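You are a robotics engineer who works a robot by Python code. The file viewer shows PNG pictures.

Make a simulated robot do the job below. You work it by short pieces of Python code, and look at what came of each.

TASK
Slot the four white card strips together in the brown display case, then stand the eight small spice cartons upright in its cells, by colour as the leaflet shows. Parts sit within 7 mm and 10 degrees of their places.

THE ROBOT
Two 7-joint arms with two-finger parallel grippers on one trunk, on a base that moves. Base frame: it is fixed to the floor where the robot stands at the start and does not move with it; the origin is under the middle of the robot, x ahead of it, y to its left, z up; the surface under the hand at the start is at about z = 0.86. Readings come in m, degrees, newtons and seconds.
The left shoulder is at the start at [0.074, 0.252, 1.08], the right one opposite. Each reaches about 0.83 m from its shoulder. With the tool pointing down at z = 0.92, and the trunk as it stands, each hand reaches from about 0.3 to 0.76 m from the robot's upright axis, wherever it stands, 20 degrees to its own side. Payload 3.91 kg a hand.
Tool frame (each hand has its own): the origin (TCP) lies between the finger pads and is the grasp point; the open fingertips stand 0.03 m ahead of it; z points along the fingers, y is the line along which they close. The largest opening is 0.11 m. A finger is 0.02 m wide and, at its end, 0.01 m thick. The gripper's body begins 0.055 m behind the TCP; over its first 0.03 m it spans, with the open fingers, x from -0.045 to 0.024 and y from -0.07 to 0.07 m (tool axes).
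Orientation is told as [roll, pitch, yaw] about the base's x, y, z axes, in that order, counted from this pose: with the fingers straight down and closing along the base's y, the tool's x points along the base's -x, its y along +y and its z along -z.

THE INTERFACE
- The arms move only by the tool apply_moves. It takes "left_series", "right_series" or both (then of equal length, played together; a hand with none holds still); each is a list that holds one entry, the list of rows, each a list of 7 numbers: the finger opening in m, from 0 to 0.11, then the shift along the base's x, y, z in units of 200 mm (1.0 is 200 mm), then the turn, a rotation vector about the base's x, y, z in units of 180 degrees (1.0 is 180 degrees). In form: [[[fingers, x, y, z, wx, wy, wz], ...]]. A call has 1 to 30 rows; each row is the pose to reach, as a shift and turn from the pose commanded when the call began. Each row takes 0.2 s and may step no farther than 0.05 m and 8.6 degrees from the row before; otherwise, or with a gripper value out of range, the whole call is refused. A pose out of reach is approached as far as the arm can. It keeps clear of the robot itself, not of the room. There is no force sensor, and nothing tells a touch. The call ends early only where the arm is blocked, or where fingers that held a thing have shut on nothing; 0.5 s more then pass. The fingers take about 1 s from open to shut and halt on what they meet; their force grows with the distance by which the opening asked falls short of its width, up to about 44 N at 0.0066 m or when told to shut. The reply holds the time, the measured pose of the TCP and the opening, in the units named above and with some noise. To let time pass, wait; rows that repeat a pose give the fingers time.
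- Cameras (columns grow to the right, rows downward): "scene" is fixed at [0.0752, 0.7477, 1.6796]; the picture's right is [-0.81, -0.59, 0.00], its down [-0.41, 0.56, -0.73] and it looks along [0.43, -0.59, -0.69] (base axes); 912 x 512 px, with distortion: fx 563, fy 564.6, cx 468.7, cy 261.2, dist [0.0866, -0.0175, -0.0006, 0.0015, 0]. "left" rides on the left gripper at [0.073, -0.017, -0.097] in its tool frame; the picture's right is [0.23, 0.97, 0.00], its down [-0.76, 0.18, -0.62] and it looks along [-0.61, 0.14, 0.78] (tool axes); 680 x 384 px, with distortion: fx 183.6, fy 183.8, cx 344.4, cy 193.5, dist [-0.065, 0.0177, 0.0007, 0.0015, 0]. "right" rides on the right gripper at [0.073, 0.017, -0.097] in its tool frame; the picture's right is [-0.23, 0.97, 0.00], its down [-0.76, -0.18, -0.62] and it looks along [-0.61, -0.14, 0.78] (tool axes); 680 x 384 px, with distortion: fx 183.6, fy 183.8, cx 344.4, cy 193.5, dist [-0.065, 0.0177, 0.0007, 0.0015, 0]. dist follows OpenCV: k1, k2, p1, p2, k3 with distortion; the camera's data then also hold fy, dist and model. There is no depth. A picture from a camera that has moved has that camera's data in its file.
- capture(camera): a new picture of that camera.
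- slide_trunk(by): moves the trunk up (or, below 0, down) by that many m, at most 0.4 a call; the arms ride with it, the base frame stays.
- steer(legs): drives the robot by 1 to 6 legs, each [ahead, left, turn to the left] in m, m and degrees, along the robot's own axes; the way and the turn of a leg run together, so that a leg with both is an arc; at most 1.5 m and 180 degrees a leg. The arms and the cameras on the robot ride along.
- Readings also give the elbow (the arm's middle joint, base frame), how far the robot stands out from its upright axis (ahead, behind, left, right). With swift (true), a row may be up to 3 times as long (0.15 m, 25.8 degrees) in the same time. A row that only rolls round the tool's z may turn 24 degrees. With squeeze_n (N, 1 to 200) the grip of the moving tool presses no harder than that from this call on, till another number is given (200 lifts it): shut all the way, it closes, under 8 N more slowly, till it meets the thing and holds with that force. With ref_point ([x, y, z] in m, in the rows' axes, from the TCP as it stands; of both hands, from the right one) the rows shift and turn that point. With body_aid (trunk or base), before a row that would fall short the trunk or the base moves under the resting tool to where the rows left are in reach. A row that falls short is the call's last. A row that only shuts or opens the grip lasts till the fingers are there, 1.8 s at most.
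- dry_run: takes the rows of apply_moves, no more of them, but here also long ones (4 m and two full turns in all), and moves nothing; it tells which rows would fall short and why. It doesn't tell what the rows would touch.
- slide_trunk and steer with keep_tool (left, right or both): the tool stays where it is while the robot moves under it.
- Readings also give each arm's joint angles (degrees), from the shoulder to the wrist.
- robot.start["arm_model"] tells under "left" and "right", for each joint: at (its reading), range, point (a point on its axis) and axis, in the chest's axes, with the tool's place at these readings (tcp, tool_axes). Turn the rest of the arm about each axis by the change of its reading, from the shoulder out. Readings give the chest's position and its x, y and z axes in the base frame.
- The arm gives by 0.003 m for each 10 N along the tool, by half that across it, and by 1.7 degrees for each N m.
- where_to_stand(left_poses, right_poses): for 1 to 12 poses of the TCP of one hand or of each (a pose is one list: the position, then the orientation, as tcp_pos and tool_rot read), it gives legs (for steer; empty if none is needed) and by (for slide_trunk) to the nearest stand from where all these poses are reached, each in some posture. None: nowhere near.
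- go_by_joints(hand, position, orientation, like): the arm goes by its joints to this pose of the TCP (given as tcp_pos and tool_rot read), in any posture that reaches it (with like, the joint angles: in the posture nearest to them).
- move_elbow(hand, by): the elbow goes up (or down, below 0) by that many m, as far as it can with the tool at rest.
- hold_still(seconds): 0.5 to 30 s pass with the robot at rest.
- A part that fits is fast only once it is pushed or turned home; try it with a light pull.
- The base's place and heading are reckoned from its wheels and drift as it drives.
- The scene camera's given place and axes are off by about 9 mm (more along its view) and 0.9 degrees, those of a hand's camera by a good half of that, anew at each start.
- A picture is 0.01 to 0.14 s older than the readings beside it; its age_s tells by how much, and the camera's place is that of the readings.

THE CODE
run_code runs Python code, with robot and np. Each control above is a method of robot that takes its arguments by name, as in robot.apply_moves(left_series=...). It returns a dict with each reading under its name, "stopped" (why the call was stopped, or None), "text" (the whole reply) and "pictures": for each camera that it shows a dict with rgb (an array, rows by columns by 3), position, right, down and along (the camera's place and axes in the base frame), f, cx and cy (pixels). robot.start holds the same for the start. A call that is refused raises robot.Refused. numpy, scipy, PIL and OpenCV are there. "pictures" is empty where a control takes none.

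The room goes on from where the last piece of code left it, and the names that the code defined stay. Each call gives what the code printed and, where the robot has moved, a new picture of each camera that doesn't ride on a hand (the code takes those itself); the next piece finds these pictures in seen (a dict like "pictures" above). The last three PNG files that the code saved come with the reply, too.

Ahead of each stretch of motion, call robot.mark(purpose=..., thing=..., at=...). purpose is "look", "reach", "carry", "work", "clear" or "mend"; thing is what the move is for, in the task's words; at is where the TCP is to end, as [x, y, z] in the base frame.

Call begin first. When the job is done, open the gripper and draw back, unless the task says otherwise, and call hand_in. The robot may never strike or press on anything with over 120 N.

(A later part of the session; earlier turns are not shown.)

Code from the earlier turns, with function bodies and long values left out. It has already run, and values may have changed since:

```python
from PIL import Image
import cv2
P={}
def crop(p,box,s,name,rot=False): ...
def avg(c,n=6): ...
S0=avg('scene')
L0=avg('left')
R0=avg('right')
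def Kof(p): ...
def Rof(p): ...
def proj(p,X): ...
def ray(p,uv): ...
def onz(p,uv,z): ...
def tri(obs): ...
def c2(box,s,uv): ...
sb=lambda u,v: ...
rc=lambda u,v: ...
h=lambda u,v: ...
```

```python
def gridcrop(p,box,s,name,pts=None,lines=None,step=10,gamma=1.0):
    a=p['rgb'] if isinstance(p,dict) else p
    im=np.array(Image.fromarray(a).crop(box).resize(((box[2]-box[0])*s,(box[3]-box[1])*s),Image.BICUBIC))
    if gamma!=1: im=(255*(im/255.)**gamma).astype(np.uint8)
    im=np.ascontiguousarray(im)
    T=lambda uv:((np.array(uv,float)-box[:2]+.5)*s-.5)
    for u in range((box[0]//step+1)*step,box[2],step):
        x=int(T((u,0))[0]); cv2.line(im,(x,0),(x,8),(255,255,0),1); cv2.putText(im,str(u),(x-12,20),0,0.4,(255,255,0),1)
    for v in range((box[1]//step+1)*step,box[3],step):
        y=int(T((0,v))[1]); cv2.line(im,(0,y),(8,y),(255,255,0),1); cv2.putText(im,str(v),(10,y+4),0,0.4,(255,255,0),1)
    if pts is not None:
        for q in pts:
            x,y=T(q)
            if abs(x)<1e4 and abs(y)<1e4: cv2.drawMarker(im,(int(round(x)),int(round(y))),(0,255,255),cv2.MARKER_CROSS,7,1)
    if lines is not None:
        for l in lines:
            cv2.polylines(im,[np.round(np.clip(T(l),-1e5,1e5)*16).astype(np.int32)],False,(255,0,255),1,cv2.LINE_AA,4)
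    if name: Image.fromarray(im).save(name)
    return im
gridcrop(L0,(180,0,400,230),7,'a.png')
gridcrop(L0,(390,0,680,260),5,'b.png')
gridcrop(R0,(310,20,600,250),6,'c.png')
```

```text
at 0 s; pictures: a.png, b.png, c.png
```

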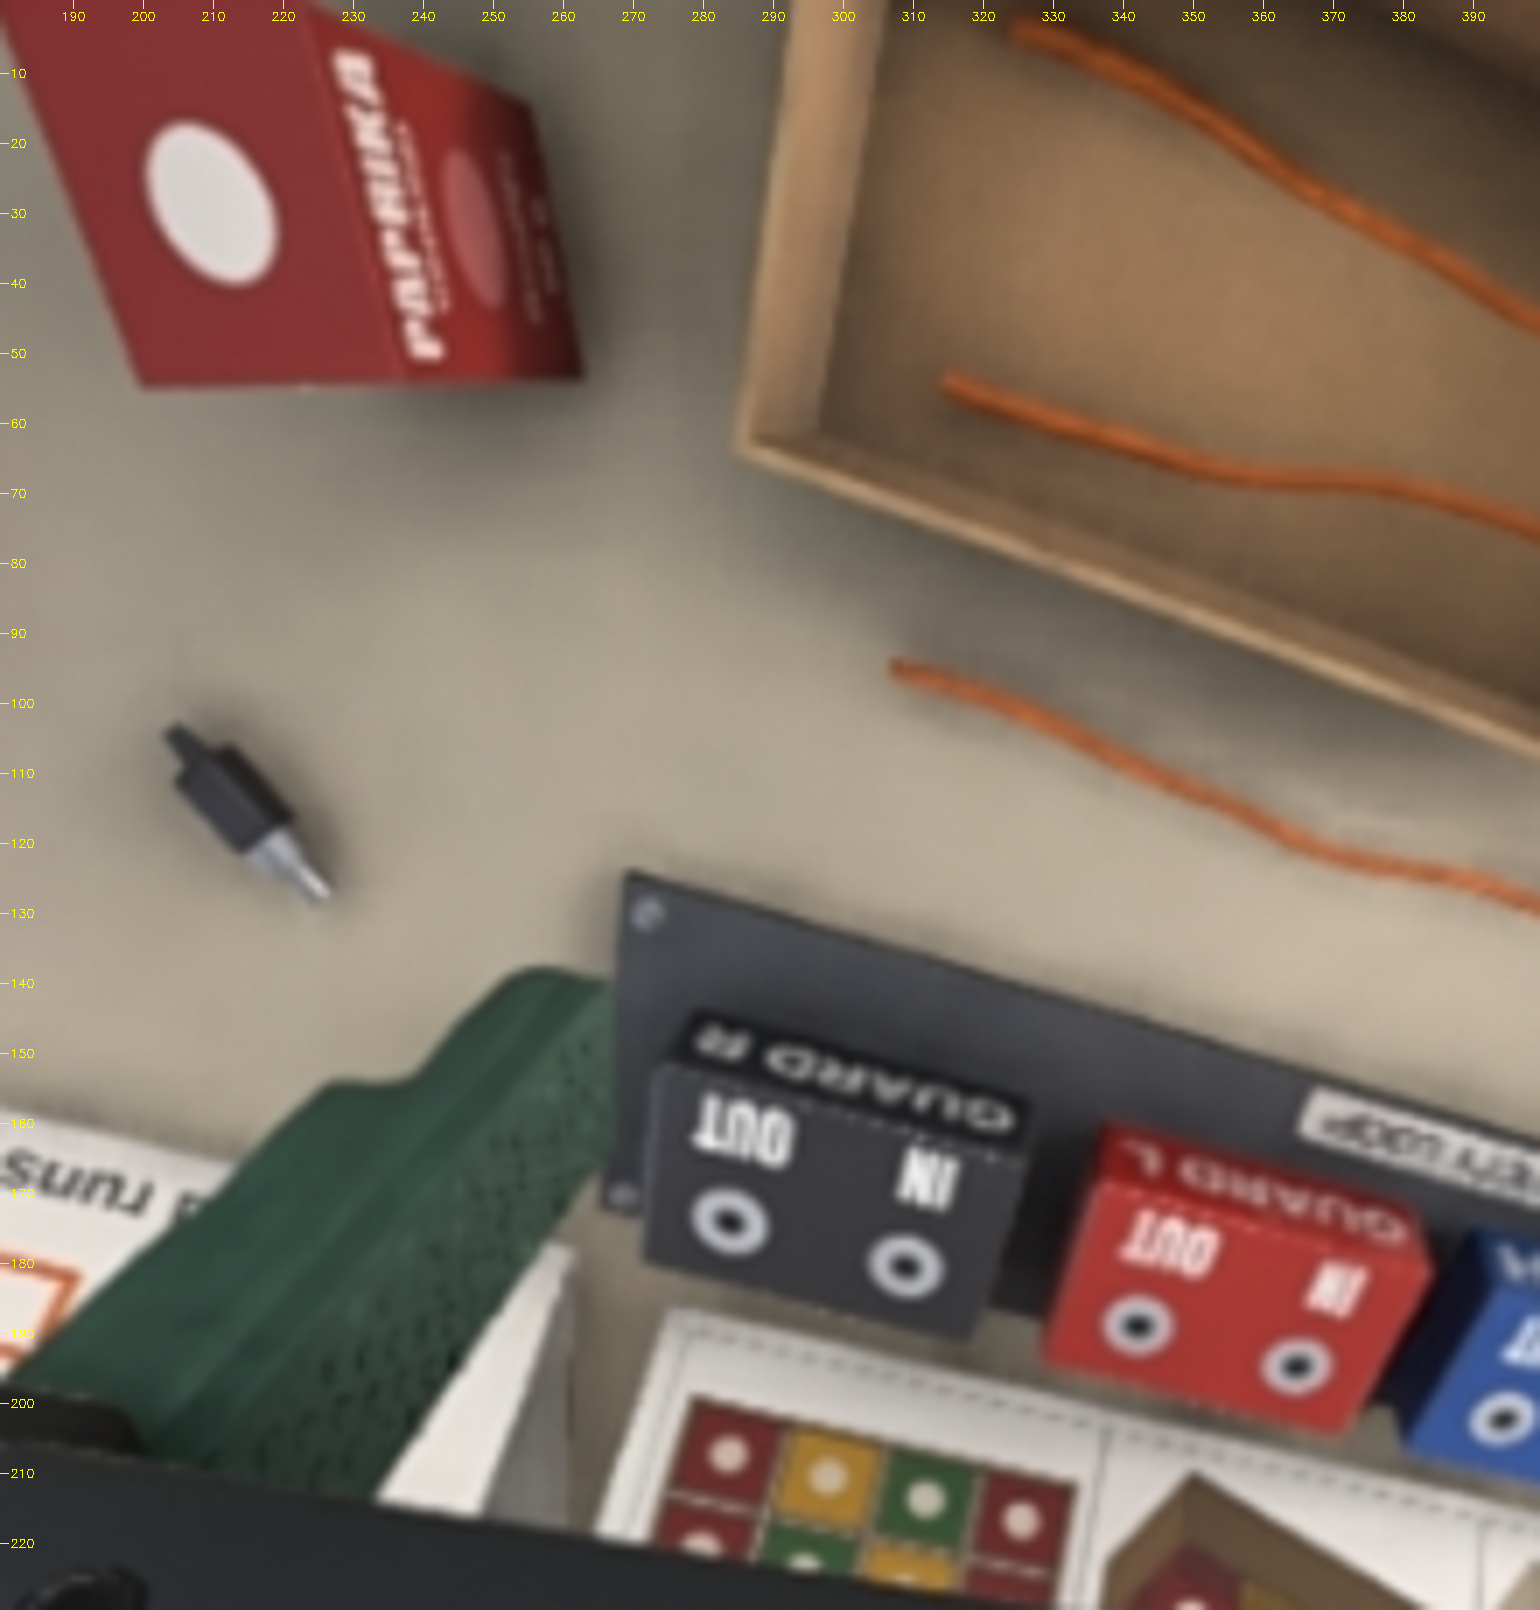

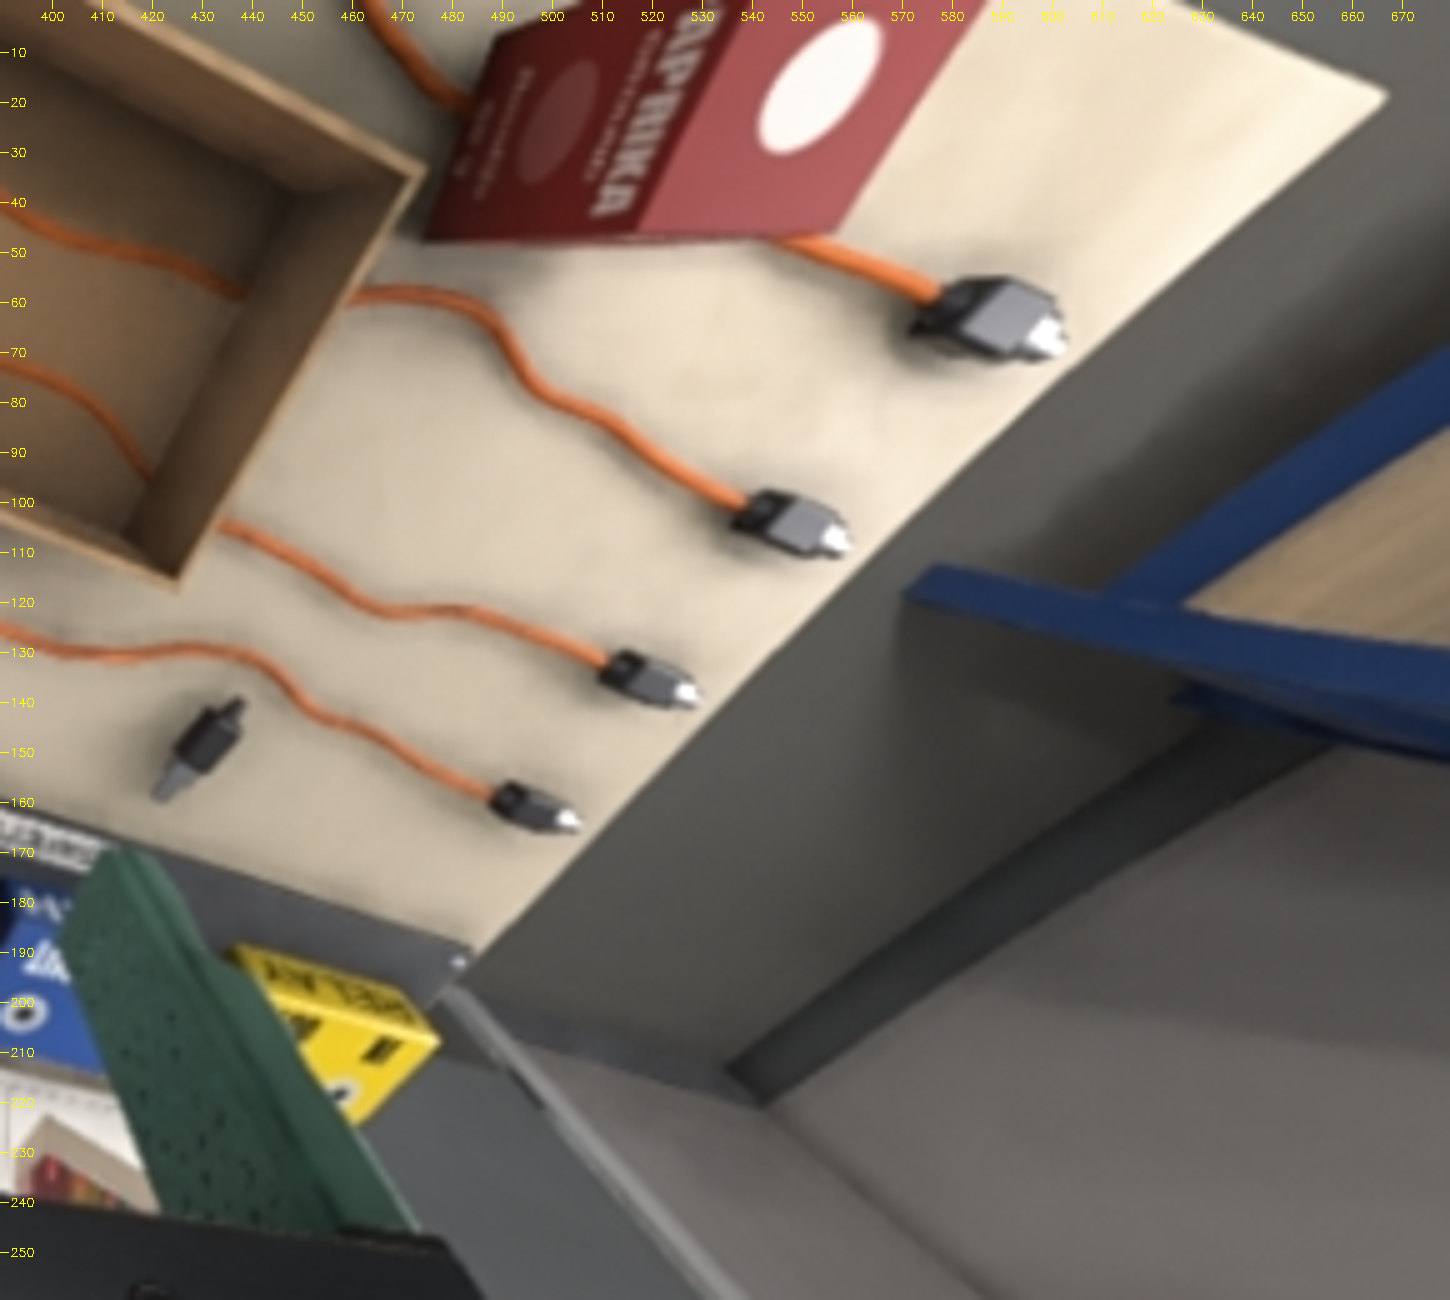

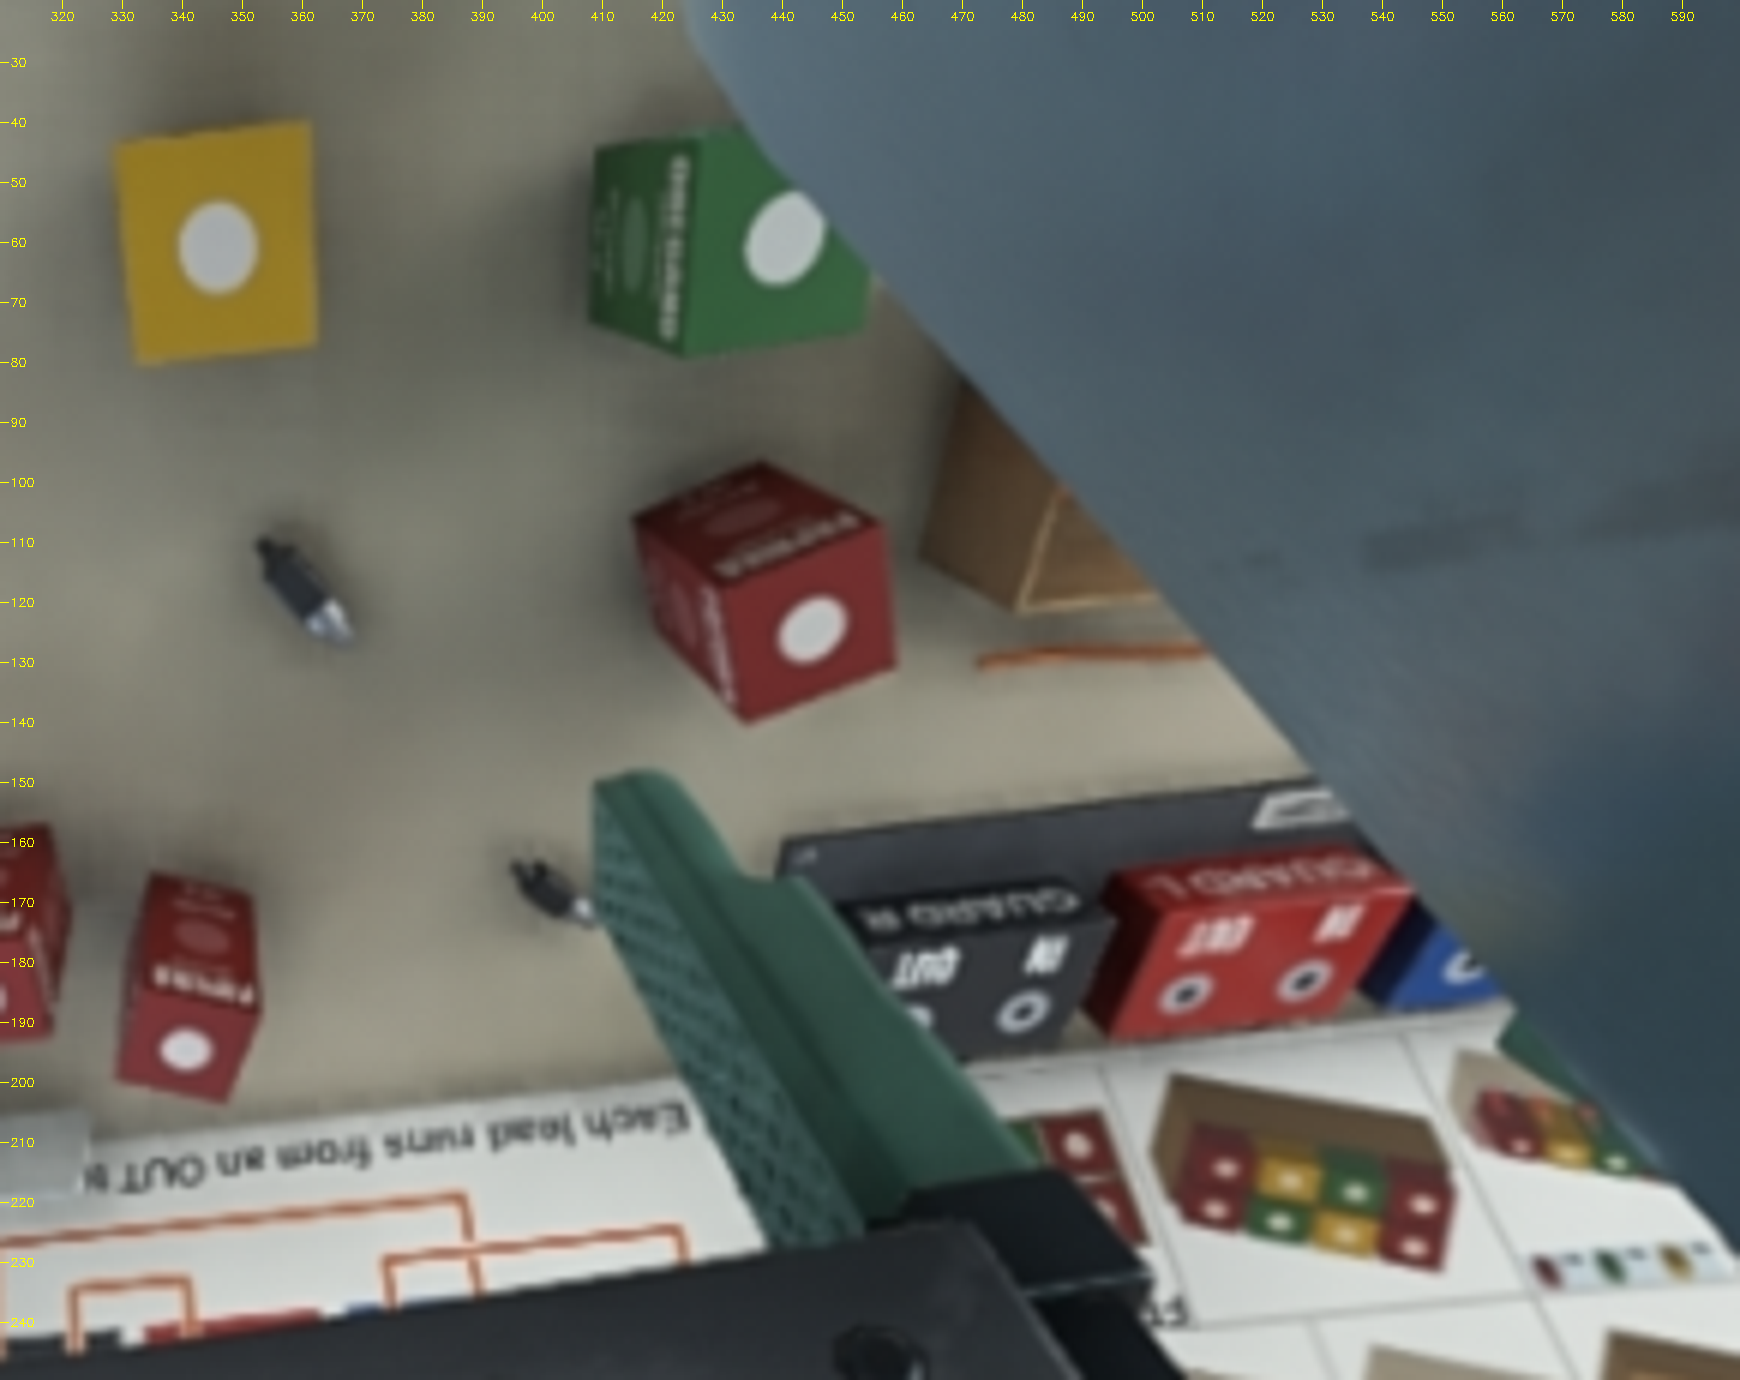

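```python
lib=r'''
import numpy as np, cv2
from scipy.spatial.transform import Rotation as Rot
from scipy import ndimage as ndi
PAR={}; PRI={}; VIEWS={}; OBS=[]
def par(n,v,s):
    v=np.atleast_1d(np.array(v,float)); PAR[n]=v.copy(); PRI[n]=(v.copy(),np.ones(len(v))*np.array(s,float))
RT0=np.diag([-1.,1,-1])
def toolR(rpy): return Rot.from_euler('xyz',rpy,degrees=True).as_matrix()@RT0
def snap(c,name,n=5):
    rs=[robot.capture(camera=c) for i in range(n)]
    ps=[r['pictures'][c] for r in rs]
    p=dict(ps[-1]); p['flt']=np.mean([q['rgb'].astype(np.float32) for q in ps],0); p['rgb']=np.clip(p['flt']+.5,0,255).astype(np.uint8)
    for k in ['position','right','down','along']: p[k]=np.mean([q[k] for q in ps],0)
    for hd in ['left','right']:
        p[hd+'_p']=np.mean([r[hd+'_tcp_pos'] for r in rs],0)
        p[hd+'_R']=Rot.from_matrix([toolR(r[hd+'_tool_rot']) for r in rs]).mean().as_matrix()
        p[hd+'_w']=np.mean([r[hd+'_width'] for r in rs])
    p['cam']=c; p['name']=name; p['R']=Rof(p); VIEWS[name]=p
    if c!='scene': par('v_'+name,np.zeros(6),[.0003]*3+[.001]*3)
    return p
class Track(dict):
    def __init__(s,d): s.d=d; s.used=set()
    def __getitem__(s,k): s.used.add(k); return s.d[k]
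def rv(v): return cv2.Rodrigues(np.array(v,float))[0]
def campose(name,P=None):
    P=PAR if P is None else P; p=VIEWS[name]; d=P['cam_'+p['cam']]
    if p['cam']!='scene': d=d+P['v_'+name]
    c=p['position']+p['R']@d[:3]; R=p['R']@rv(d[3:])
    if p.get('base'):
        b=P[p['base']]; B=rv([0,0,b[2]]); c=B@c+[b[0],b[1],0]; R=B@R
    return c,R
def cal(name):
    p=dict(VIEWS[name]); c,R=campose(name); p['position']=c; p['right'],p['down'],p['along']=R.T
    k=PAR['k_'+p['cam']]; p['f']=p['f']*(1+k[0]); p['fy']=p['fy']*(1+k[0]); p['cx']=p['cx']+k[1]; p['cy']=p['cy']+k[2]
    return p
def pj(name,X,P=None):
    P=PAR if P is None else P
    p=VIEWS[name]; c,R=campose(name,P); Xc=(np.atleast_2d(X)-c)@R
    z=np.maximum(Xc[:,2],1e-3)
    x=Xc[:,0]/z; y=Xc[:,1]/z; k1,k2,p1,p2,k3=p['dist']; r2=x*x+y*y
    d=1+k1*r2+k2*r2*r2; k=P['k_'+p['cam']]
    xd=x*d+2*p1*x*y+p2*(r2+2*x*x); yd=y*d+p1*(r2+2*y*y)+2*p2*x*y
    return np.c_[xd*p['f']*(1+k[0])+p['cx']+k[1],yd*p['fy']*(1+k[0])+p['cy']+k[2]]
def obs(view,fn,uv,s=0.5,n=None,tag=''):
    OBS.append(dict(view=view,fn=fn,uv=np.atleast_2d(np.array(uv,float)),s=s,n=n,tag=tag))
def res(o,P):
    if o['view'] is None: return np.atleast_1d(o['fn'](P))/o['s']
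    e=pj(o['view'],o['fn'](P),P)-o['uv']
    if o['n'] is not None: return (e*o['n']).sum(1)/o['s']
    return e.ravel()/o['s']
def pt(name,ob,s=0.5):
    if 'p_'+name not in PAR:
        X,_=tri([(cal(v),np.array(uv,float)) for v,uv in ob.items()]); par('p_'+name,X,1.0)
    for v,uv in ob.items(): obs(v,lambda P,k='p_'+name:P[k],uv,s,tag=name)
SD={}
def solve(it=6,show=None,fixed=()):
    names=[n for n in PAR]; off={};N=0
    for n in names: off[n]=N; N+=len(PAR[n])
    for i in range(it):
        H=np.zeros((N,N)); g=np.zeros(N); cost=0;cnt=0
        for n in names:
            m,s=PRI[n]; ix=np.arange(off[n],off[n]+len(m))
            if n in fixed: H[ix,ix]+=1e18
            else: H[ix,ix]+=1/s**2; g[ix]+=(PAR[n]-m)/s**2
        for o in OBS:
            t=Track(PAR); r=res(o,t); ix=[];J=[]
            for n in t.used:
                for j in range(len(PAR[n])):
                    v=PAR[n][j]; PAR[n][j]=v+1e-6; J.append((res(o,PAR)-r)/1e-6); PAR[n][j]=v; ix.append(off[n]+j)
            J=np.array(J).T; w=1/np.sqrt(1+(r/1.5)**2) if i<it//2 else 1/(1+(r/2.5)**2)
            H[np.ix_(ix,ix)]+=J.T@(J*w[:,None]); g[ix]+=J.T@(w*r); cost+=(w*r*r).sum();cnt+=len(r)
        d=-np.linalg.solve(H,g)
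        for n in names: PAR[n]+=d[off[n]:off[n]+len(PAR[n])]
    C=np.sqrt(np.diag(np.linalg.inv(H)))
    for n in names: SD[n]=C[off[n]:off[n]+len(PAR[n])]
    print('cost/n',round(cost/cnt,2),cnt)
    for n in (show or []): print(n,PAR[n],'+-',SD[n])
def bad(th=2.5):
    for o in OBS:
        r=res(o,PAR)
        if np.sqrt(np.mean(r**2))>th: print(o['view'],o['tag'],np.round(r*o['s'],1)[:8])
def Rz(a):
    c,s=np.cos(np.radians(a)),np.sin(np.radians(a)); return np.array([[c,-s,0],[s,c,0],[0,0,1]])
def cart(n,loc):
    loc=np.atleast_2d(np.array(loc,float))
    def f(P):
        c=P[n];d=P['cdim']; return (loc*[d[0]/2,d[0]/2,d[1]])@Rz(c[2]).T+[c[0],c[1],P['tz'][0]]
    return f
def blob(view,uv,r=8,dark=False):
    a=VIEWS[view]['flt'].min(2); 
    if dark: a=255-VIEWS[view]['flt'].mean(2)
    u,v=int(round(uv[0])),int(round(uv[1])); x0,y0=max(u-r,0),max(v-r,0)
    w=a[y0:v+r+1,x0:u+r+1]; w=cv2.resize(w,None,fx=8,fy=8,interpolation=cv2.INTER_CUBIC)
    c=(int((uv[1]-y0+.5)*8),int((uv[0]-x0+.5)*8)); hi=w[c]; lo=np.percentile(w,25 if not dark else 12)
    lab,_=ndi.label(w>(hi+lo)/2); m=lab==lab[c]; yy,xx=np.nonzero(m)
    o=np.array([(xx.mean()+.5)/8-.5+x0,(yy.mean()+.5)/8-.5+y0])
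    if m[0].any() or m[-1].any() or m[:,0].any() or m[:,-1].any(): print('blob leak',view,uv); return np.array(uv,float)
    return o
'''
exec(lib)
par('cam_scene',np.zeros(6),[.007,.007,.014]+[.012]*3)
for c in ['left','right']: par('cam_'+c,np.zeros(6),[.004,.004,.007]+[.008]*3)
for c in ['left','right','scene']: par('k_'+c,np.zeros(3),[.003,.5,.5])
rs=[robot.capture(camera='right') for i in range(6)]
for r in rs: print(r['right_tcp_pos'],r['right_tool_rot'],r['pictures']['right']['position'],r['pictures']['right']['along'],r['robot x, y, heading'])
snap('scene','S0');snap('left','L0');snap('right','R0')
gridcrop(VIEWS['S0'],(190,270,560,512),5,'a.png')
gridcrop(VIEWS['L0'],(0,0,200,280),6,'b.png')
gridcrop(VIEWS['R0'],(470,170,680,320),8,'c.png')
```

```text
Traceback (most recent call last):
  File "code5", line 107, in <module>
    for r in rs: print(r['right_tcp_pos'],r['right_tool_rot'],r['pictures']['right']['position'],r['pictures']['right']['along'],r['robot x, y, heading'])
                       ~^^^^^^^^^^^^^^^^^
KeyError: 'right_tcp_pos'
at 0 s; pictures: none, as the robot has not moved
```

```python
print(rs[0].keys(), rs[0]['text'])
for r in rs: print(r['pictures']['right']['position'],r['pictures']['right']['along'], r['pictures']['right']['rgb'][100,300:303].ravel())
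print([m for m in dir(robot) if not m.startswith('_')])
d=robot.dry_run(right_series=[[[0.03,1.45,-1.1,-1.2,0,0,0.5]]]); print(d['text'])
d=robot.dry_run(right_series=[[[0.03,1.45,-1.1,-1.2,0,0,-0.5]]]); print(d['text']); print(d.keys())
```

```text
dict_keys(['stopped', 'text', 'taken', 'pictures']) taken
[ 0.2601 -0.1336  1.2834] [ 0.6075 -0.1417 -0.7816] [128 125 112 125 122 110 126 124 111]
[ 0.2601 -0.1336  1.2834] [ 0.6075 -0.1417 -0.7816] [139 137 122 140 138 122 140 138 123]
[ 0.2601 -0.1336  1.2834] [ 0.6075 -0.1417 -0.7816] [130 127 115 130 127 114 129 127 114]
[ 0.2601 -0.1336  1.2834] [ 0.6075 -0.1417 -0.7816] [132 128 115 131 128 115 129 127 114]
[ 0.2601 -0.1336  1.2834] [ 0.6075 -0.1417 -0.7816] [128 125 112 129 126 113 127 125 112]
[ 0.2601 -0.1336  1.2834] [ 0.6075 -0.1417 -0.7816] [143 140 125 142 139 124 141 139 125]
['Refused', 'start']
every row is in reach
every row is in reach
dict_keys(['stopped', 'text', 'every row is in reach', 'pictures'])
at 0 s; pictures: scene
```

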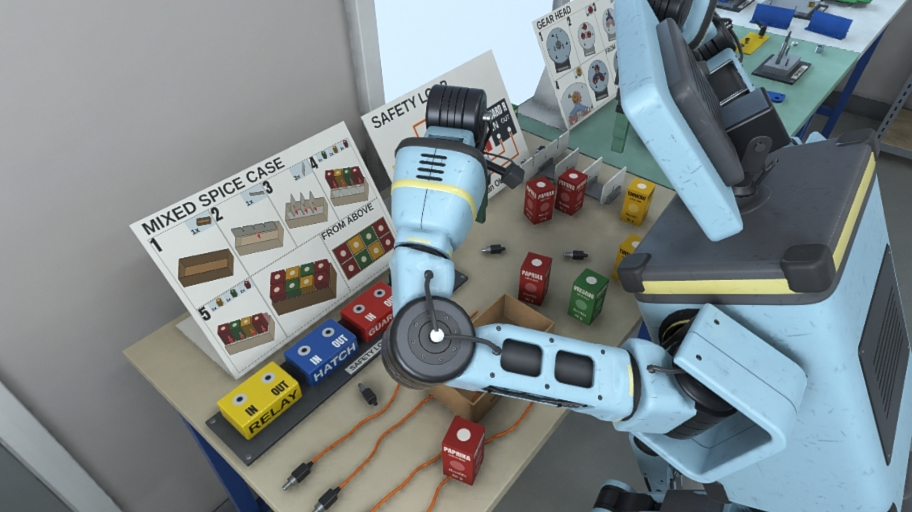

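```python
LAST=robot.start
BASE=None
def snap(c,name,n=5):
    ps=[robot.capture(camera=c)['pictures'][c] for i in range(n)]
    p=dict(ps[-1]); p['flt']=np.mean([q['rgb'].astype(np.float32) for q in ps],0); p['rgb']=np.clip(p['flt']+.5,0,255).astype(np.uint8)
    p['spread']=np.ptp([q['position'] for q in ps],axis=0)
    for k in ['position','right','down','along']: p[k]=np.mean([q[k] for q in ps],0)
    for hd in ['left','right']:
        p[hd+'_p']=np.array(LAST[hd+'_tcp_pos']); p[hd+'_R']=toolR(LAST[hd+'_tool_rot']); p[hd+'_w']=LAST[hd+'_width']
    p['cam']=c; p['name']=name; p['R']=Rof(p); VIEWS[name]=p
    if c!='scene': par('v_'+name,np.zeros(6),[.0004]*3+[.001]*3); p['base']=BASE
    return p
snap('scene','S0');snap('left','L0');snap('right','R0')
gridcrop(VIEWS['S0'],(190,270,560,512),5,'a.png')
gridcrop(VIEWS['L0'],(0,0,200,280),6,'b.png')
gridcrop(VIEWS['R0'],(470,170,680,320),8,'c.png')
```

```text
at 0 s; pictures: a.png, b.png, c.png
```

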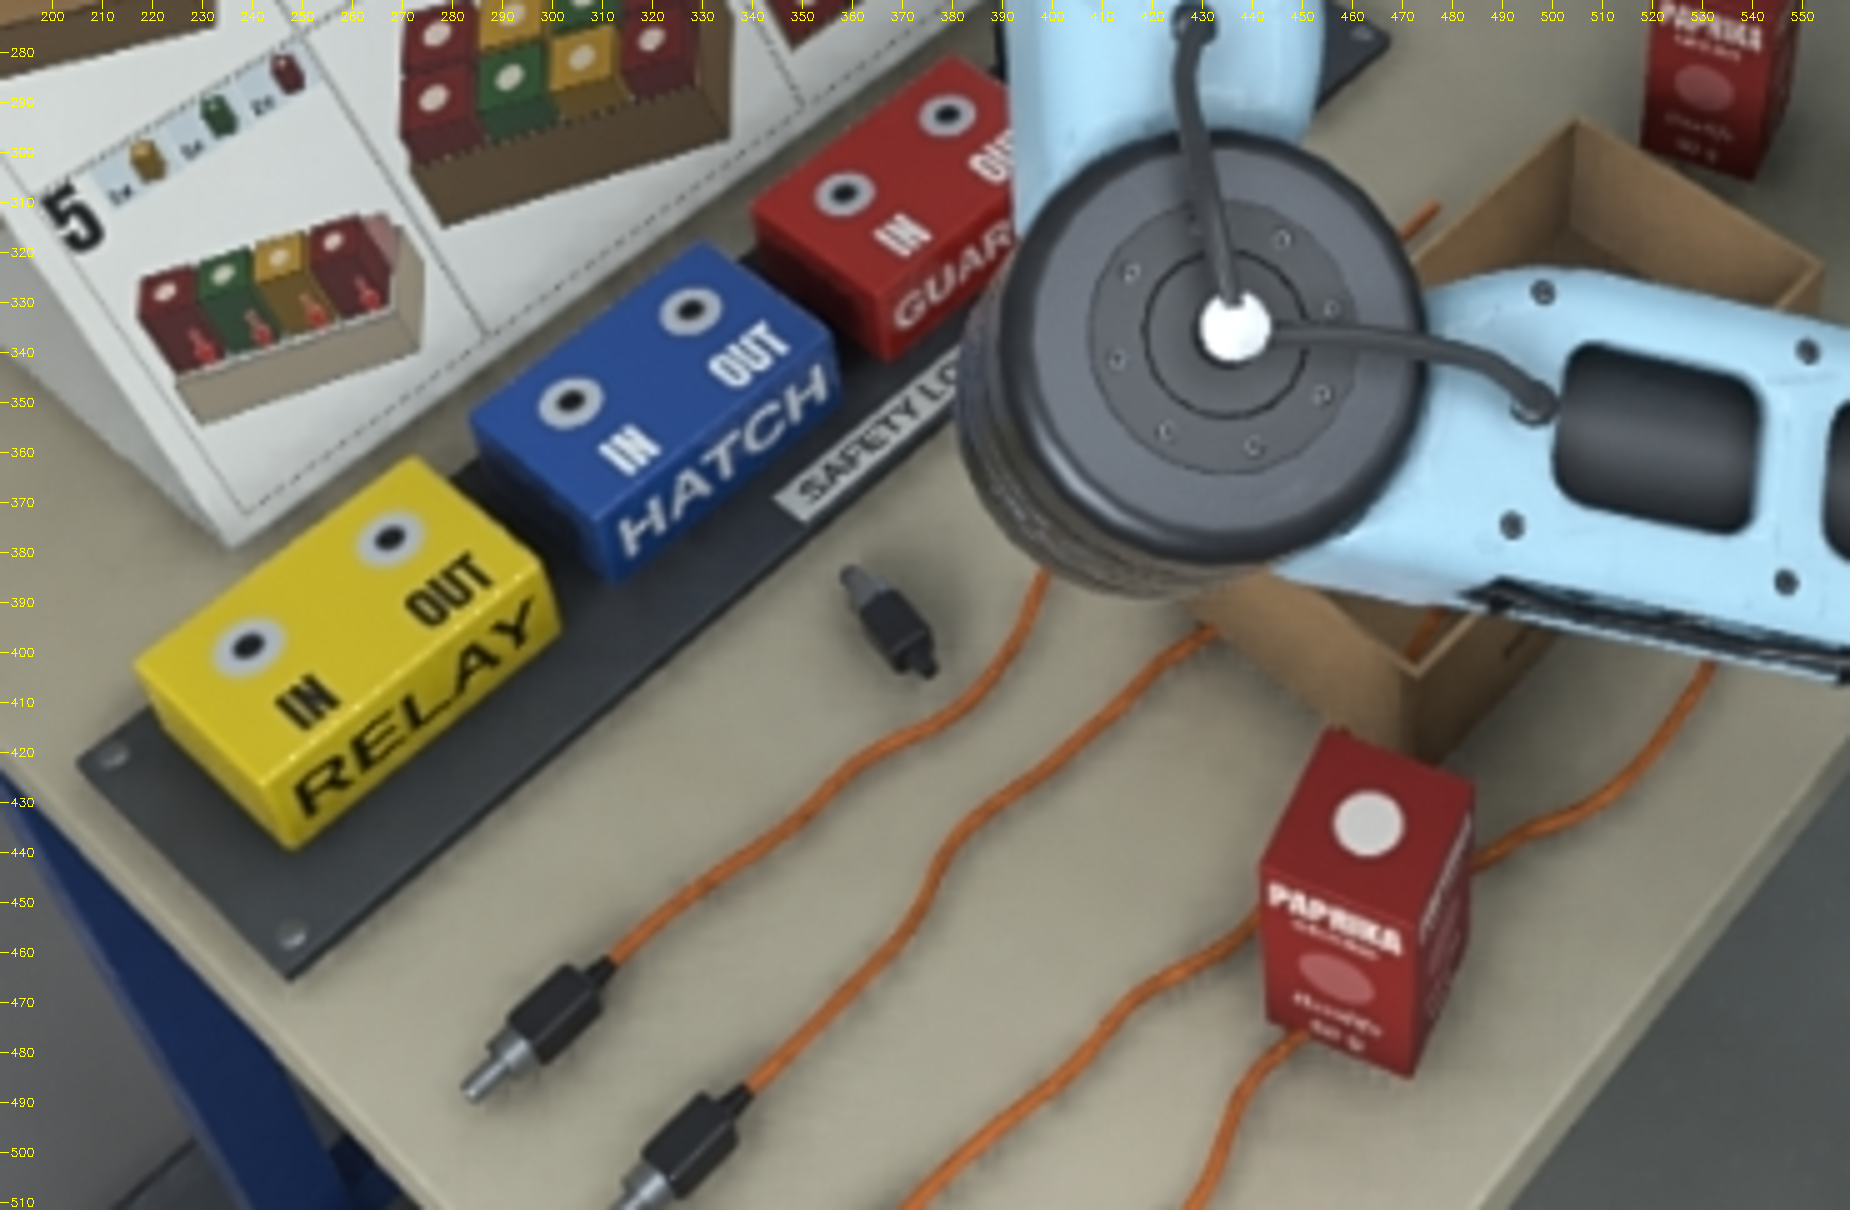

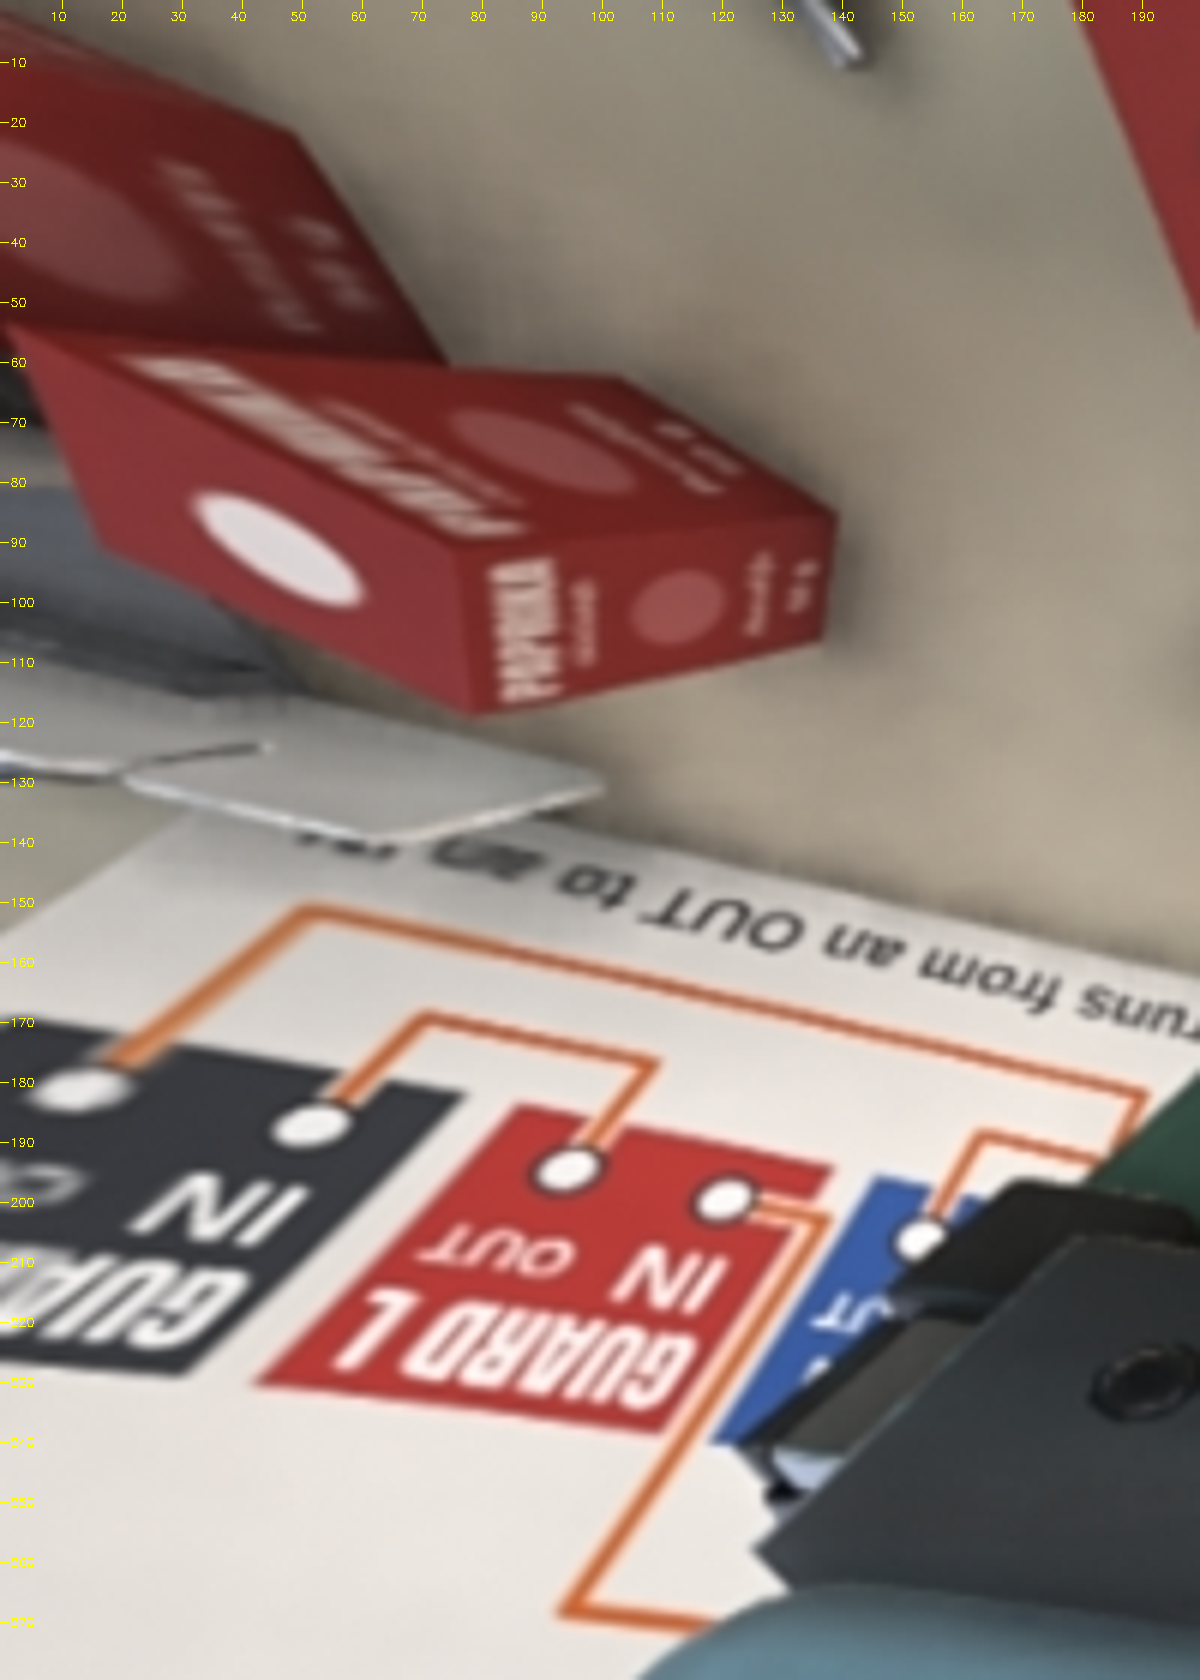

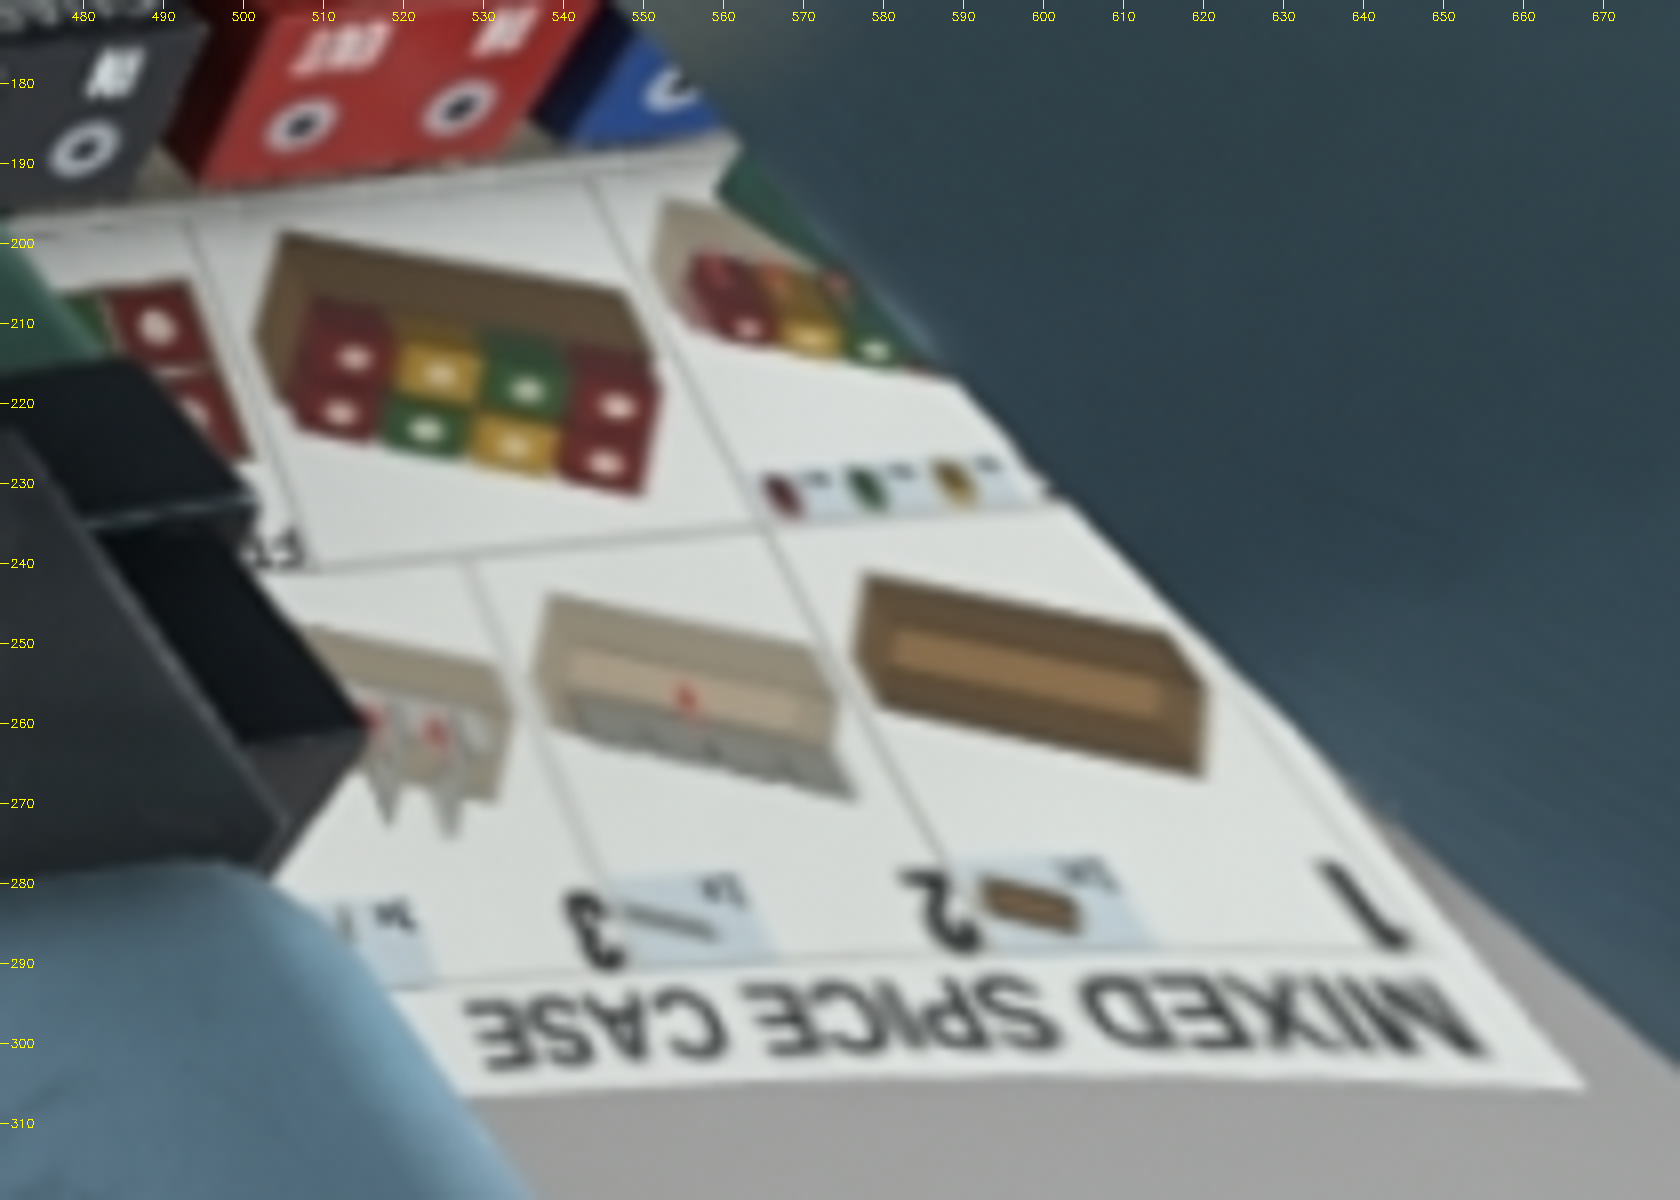

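```python
mk=lambda o,s:(lambda u,v:c2(o,s,(u,v)))
La=mk((180,0),7);Lb=mk((390,0),5);Rc=mk((310,20),6);Sa=mk((190,270),5);Ld=mk((0,0),6);Rd=mk((470,170),8);Sl=mk((120,110),5)
par('tz',.86,.01); par('cdim',[.048,.095],.02)
for n,v in dict(Y1=[.36,-.34,0],R1=[.5,-.29,0],R2=[.54,-.2,-20],R3=[.41,.03,10],G1=[.31,.02,0],Y2=[.28,-.13,0],R4=[.31,.41,10]).items(): par(n,v,[.1,.1,40])
par('case',[.385,.21,0],[.1,.1,30]); par('casedim',[.11,.22,.06,.003],[.05,.05,.03,.001])
def case(loc,inner=False):
    loc=np.atleast_2d(np.array(loc,float))
    def f(P):
        c=P[CASE];d=P['casedim'];t=d[3]*inner; return (loc*[d[0]/2-t,d[1]/2-t,d[2]])@Rz(c[2]).T+[c[0],c[1],P['tz'][0]]
    CASE=CASEKEY
    return f
CASEKEY='case'
OBS.clear()
def co(n,view,cv,d,s=.5):
    for k,uv in d.items(): obs(view,cart(n,k if len(k)==3 else k+(1,)),cv(*uv),s,tag=n+str(k))
co('Y1','R0',rc,{(-1,-1):(147,265),(-1,1):(332,203),(1,1):(425,405),(1,-1):(253,458),(-1,1,0):(440,118),(1,1,0):(512,272)})
co('R1','R0',rc,{(-1,-1):(588,708),(-1,1):(752,690),(1,1):(790,820),(1,-1):(635,840),(-1,-1,0):(645,553),(-1,1,0):(785,538)})
co('R2','R0',rc,{(-1,-1):(900,762),(-1,1):(1068,790),(1,1):(1024,912),(1,-1):(875,880),(-1,-1,0):(922,603),(-1,1,0):(1057,630)})
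co('R3','R0',Rc,{(-1,-1):(707,580),(-1,1):(882,522),(1,1):(898,665),(1,-1):(746,726),(-1,-1,0):(632,518),(-1,1,0):(762,459)})
co('G1','R0',Rc,{(1,-1):(681,359),(1,1):(865,329),(-1,-1):(700,133),(-1,-1,0):(596,147),(1,-1,0):(588,320)})
co('Y2','R0',Rc,{(-1,-1):(113,145),(-1,1):(311,119),(1,1):(318,344),(1,-1):(134,366)})
co('Y1','S0',sb,{(1,-1):(876,407),(-1,-1):(994,448),(-1,1):(951,511),(1,1):(826,465),(1,1,0):(780,657),(-1,1,0):(895,697)})
co('R1','S0',sb,{(1,-1):(487,349),(-1,-1):(588,392),(1,1):(412,400),(1,1,0):(390,590),(-1,1,0):(487,633)})
co('R2','S0',sb,{(1,-1):(330,401),(-1,-1):(392,460),(1,1):(219,433),(1,1,0):(203,625),(-1,1,0):(267,688),(-1,-1,0):(371,652)})
co('R3','S0',sb,{(1,-1):(235,852),(-1,-1):(373,888),(1,1):(186,940),(-1,1,0):(303,1176)})
co('G1','S0',sb,{(1,-1):(581,949),(-1,-1):(714,1017),(1,1):(501,1028),(1,1,0):(466,1222),(-1,1,0):(594,1292)})
co('R4','S0',Sa,{(1,-1):(1329,728),(-1,-1):(1474,781),(1,1):(1260,868),(-1,1):(1412,925),(1,1,0):(1266,1021),(-1,1,0):(1411,1079)})
co('R2','L0',Ld,{(-1,-1):(5,322),(-1,1):(452,545),(1,1):(470,719),(1,-1):(101,546),(-1,-1,0):(617,376),(-1,1,0):(838,513),(1,1,0):(823,640)},.8)
co('R3','L0',La,{(1,-1):(140,389),(1,1):(405,382),(1,1,0):(585,378),(-1,1,0):(529,104)})
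co('R4','L0',Lb,{(1,-1):(636,232),(1,1):(835,233),(1,-1,0):(424,241),(-1,-1,0):(494,36)})
for n,v,uv,r in [('Y1','S0',sb(912,457),8),('Y1','R0',rc(285,338),9),('R1','S0',sb(500,395),8),('R1','R0',rc(689,769),7),('R2','S0',sb(306,447),8),('R2','R0',rc(968,839),7),('R3','S0',sb(280,914),8),('R3','R0',Rc(812,630),9),('G1','S0',sb(608,1021),9),('Y2','R0',Rc(218,247),12),('R4','S0',Sa(1368,823),11)]:
    obs(v,cart(n,(0,0,1.005)),blob(v,uv,r),.3,tag=n+'dot')
for v,k,uv in [('L0',(1,-1,1),La(735,452)),('R0',(1,-1,1),Rc(1015,612)),('S0',(1,-1,1),Sa(1578,118)),('L0',(1,1,1),Lb(178,592)),('L0',(-1,1,1),Lb(427,168)),('S0',(-1,1,1),Sa(1417,678)),('S0',(-1,-1,1),Sa(1824,264)),('R0',(1,-1,0),Rc(918,555))]:
    obs(v,case(k),uv,.5,tag='case'+str(k))
def ptb(name,ob,r=4,dark=False): pt(name,{v:blob(v,uv,r,dark) for v,uv in ob.items()},.25)
pt('redIN',{'S0':Sa(844,193),'L0':La(1296,1366),'R0':Rd(459,108)},.3)
pt('redOUT',{'S0':Sa(947,115),'L0':La(1138,1325),'R0':Rd(301,125)},.3)
pt('blkIN',{'L0':La(905,1266),'R0':Rd(85,149)},.3)
pt('bluOUT',{'S0':Sa(690,310),'L0':La(1503,1419)},.3)
pt('scrL',{'S0':Sa(291,935),'L0':Lb(459,962)},.7)
pt('scrR',{'S0':Sa(1362,35),'L0':La(647,913),'R0':Rc(805,856)},.7)
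pt('lead',{'S0':Sa(1438,205),'L0':La(891,667),'R0':Rc(978,664)},.7)
ptb('fa_f1',{'S0':Sl(1155,791),'L0':La(1021,1521),'R0':Rd(157,326)})
ptb('fa_f2',{'S0':Sl(1219,746),'L0':La(925,1499)})
ptb('fa_f3',{'S0':Sl(1280,703),'L0':La(828,1477)})
ptb('fa_f4',{'S0':Sl(1340,662),'L0':La(728,1454)})
for n,a,b in [('f1',(784,898),(617,405)),('f2',(859,877),(527,389)),('f3',(931,857),(440,373)),('f4',(1001,838),(354,357)),('b1',(787,835),(604,462)),('b2',(861,815),(514,446)),('b3',(933,796),(426,429)),('b4',(1003,778),(340,412))]:
    ptb('iso_'+n,{'S0':Sl(*a),'R0':Rd(*b)})
pt('signTL',{'S0':Sl(46,578),'R0':Rd(1587,1088)},.7)
pt('gIN',{'S0':sb(53,158),'L0':Ld(311,1125)},.5)
pt('gOUT',{'S0':sb(116,116),'L0':Ld(81,1089)},.6)
pt('o1',{'S0':sb(168,265),'L0':Ld(308,910),'R0':rc(711,1100)},.6)
pt('o2',{'S0':sb(85,247),'L0':Ld(425,1018),'R0':rc(818,1160)},.6)
pt('o3',{'L0':Ld(654,1063),'R0':rc(968,1145)},.5)
pt('o4',{'L0':Ld(1143,1095),'R0':Rc(463,1196)},.5)
pt('o5',{'L0':Ld(981,1135),'R0':Rc(386,1261)},.5)
def toolpt(view,hd,loc):
    p=VIEWS[view]; X=np.atleast_2d(loc)@p[hd+'_R'].T+p[hd+'_p']; return lambda P:X
solve(8,['cam_scene','cam_left','cam_right','tz','cdim','case','casedim','Y1','Y2','R1','R2','R3','R4','G1','k_left','k_right','k_scene']); bad()
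for v,hd,l,uv in [('L0','left',(.01,-.055,.03),La(612,985)),('L0','left',(-.01,-.055,.03),La(606,1150)),('L0','left',(.01,.055,.03),Lb(105,848)),('L0','left',(-.01,.055,.03),Lb(57,932)),('R0','right',(.01,-.055,.03),rc(440,700)),('R0','right',(-.01,-.055,.03),rc(510,840)),('R0','right',(.01,.055,.03),Rc(594,782)),('R0','right',(-.01,.055,.03),Rc(594,915)),('S0','right',(-.01,-.055,.03),sb(727,240)),('S0','right',(.01,-.055,.03),sb(785,262))]:
    print(v,l,pj(v,toolpt(v,hd,l)(PAR))-uv)
```

```text
cost/n 0.26 320
cam_scene [ 0.0103  0.002  -0.0047  0.0085  0.0171  0.0094] +- [0.0045 0.0036 0.0094 0.002  0.0036 0.0034]
cam_left [-0.0004  0.0035  0.0059  0.0053 -0.0039  0.0026] +- [0.003  0.0028 0.0042 0.003  0.0032 0.0037]
cam_right [ 0.0007 -0.0008 -0.0011 -0.0068  0.0067 -0.0017] +- [0.0035 0.0029 0.0044 0.0033 0.0036 0.0038]
tz [0.8585] +- [0.0053]
cdim [0.0472 0.0887] +- [0.0005 0.001 ]
case [ 0.3809  0.222  -5.8379] +- [0.0035 0.0032 0.3083]
casedim [0.1124 0.2229 0.0625 0.003 ] +- [0.0013 0.0024 0.001  0.001 ]
Y1 [ 0.3414 -0.3219  1.3106] +- [0.0041 0.005  0.6649]
Y2 [ 0.2729 -0.1318 -7.2978] +- [0.0037 0.0035 0.6756]
R1 [ 0.4826 -0.2717 -5.6091] +- [0.0043 0.0046 0.7829]
R2 [  0.5259  -0.2003 -27.9278] +- [0.0044 0.0041 0.5058]
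R3 [ 0.4065  0.0258 12.6247] +- [0.0036 0.0029 0.4841]
R4 [ 0.3115  0.3997 12.8807] +- [0.0036 0.0044 0.449 ]
G1 [ 0.3006  0.0094 -4.0981] +- [0.0035 0.0029 0.5629]
k_left [-0.0005  0.0031 -0.1926] +- [0.0023 0.395  0.452 ]
k_right [-0.0006 -0.2558 -0.0994] +- [0.0027 0.4459 0.4522]
k_scene [ 0.0001 -0.0317  0.0192] +- [0.0029 0.4946 0.4947]
R0 R3(-1, -1) [2.4 1.6]
L0 (0.01, -0.055, 0.03) [[ 6.1545 -5.677 ]]
L0 (-0.01, -0.055, 0.03) [[ 6.991  -4.6506]]
L0 (0.01, 0.055, 0.03) [[ 5.2371 -3.9617]]
L0 (-0.01, 0.055, 0.03) [[ 4.2646 -0.7188]]
R0 (0.01, -0.055, 0.03) [[ 0.4856 -6.3512]]
R0 (-0.01, -0.055, 0.03) [[ 1.7686 -5.0891]]
R0 (0.01, 0.055, 0.03) [[ 4.1157 -7.5819]]
R0 (-0.01, 0.055, 0.03) [[ 4.0537 -6.7588]]
S0 (-0.01, -0.055, 0.03) [[ 29.195 -27.831]]
S0 (0.01, -0.055, 0.03) [[ 30.059  -28.3901]]
at 0 s; pictures: none, as the robot has not moved
```

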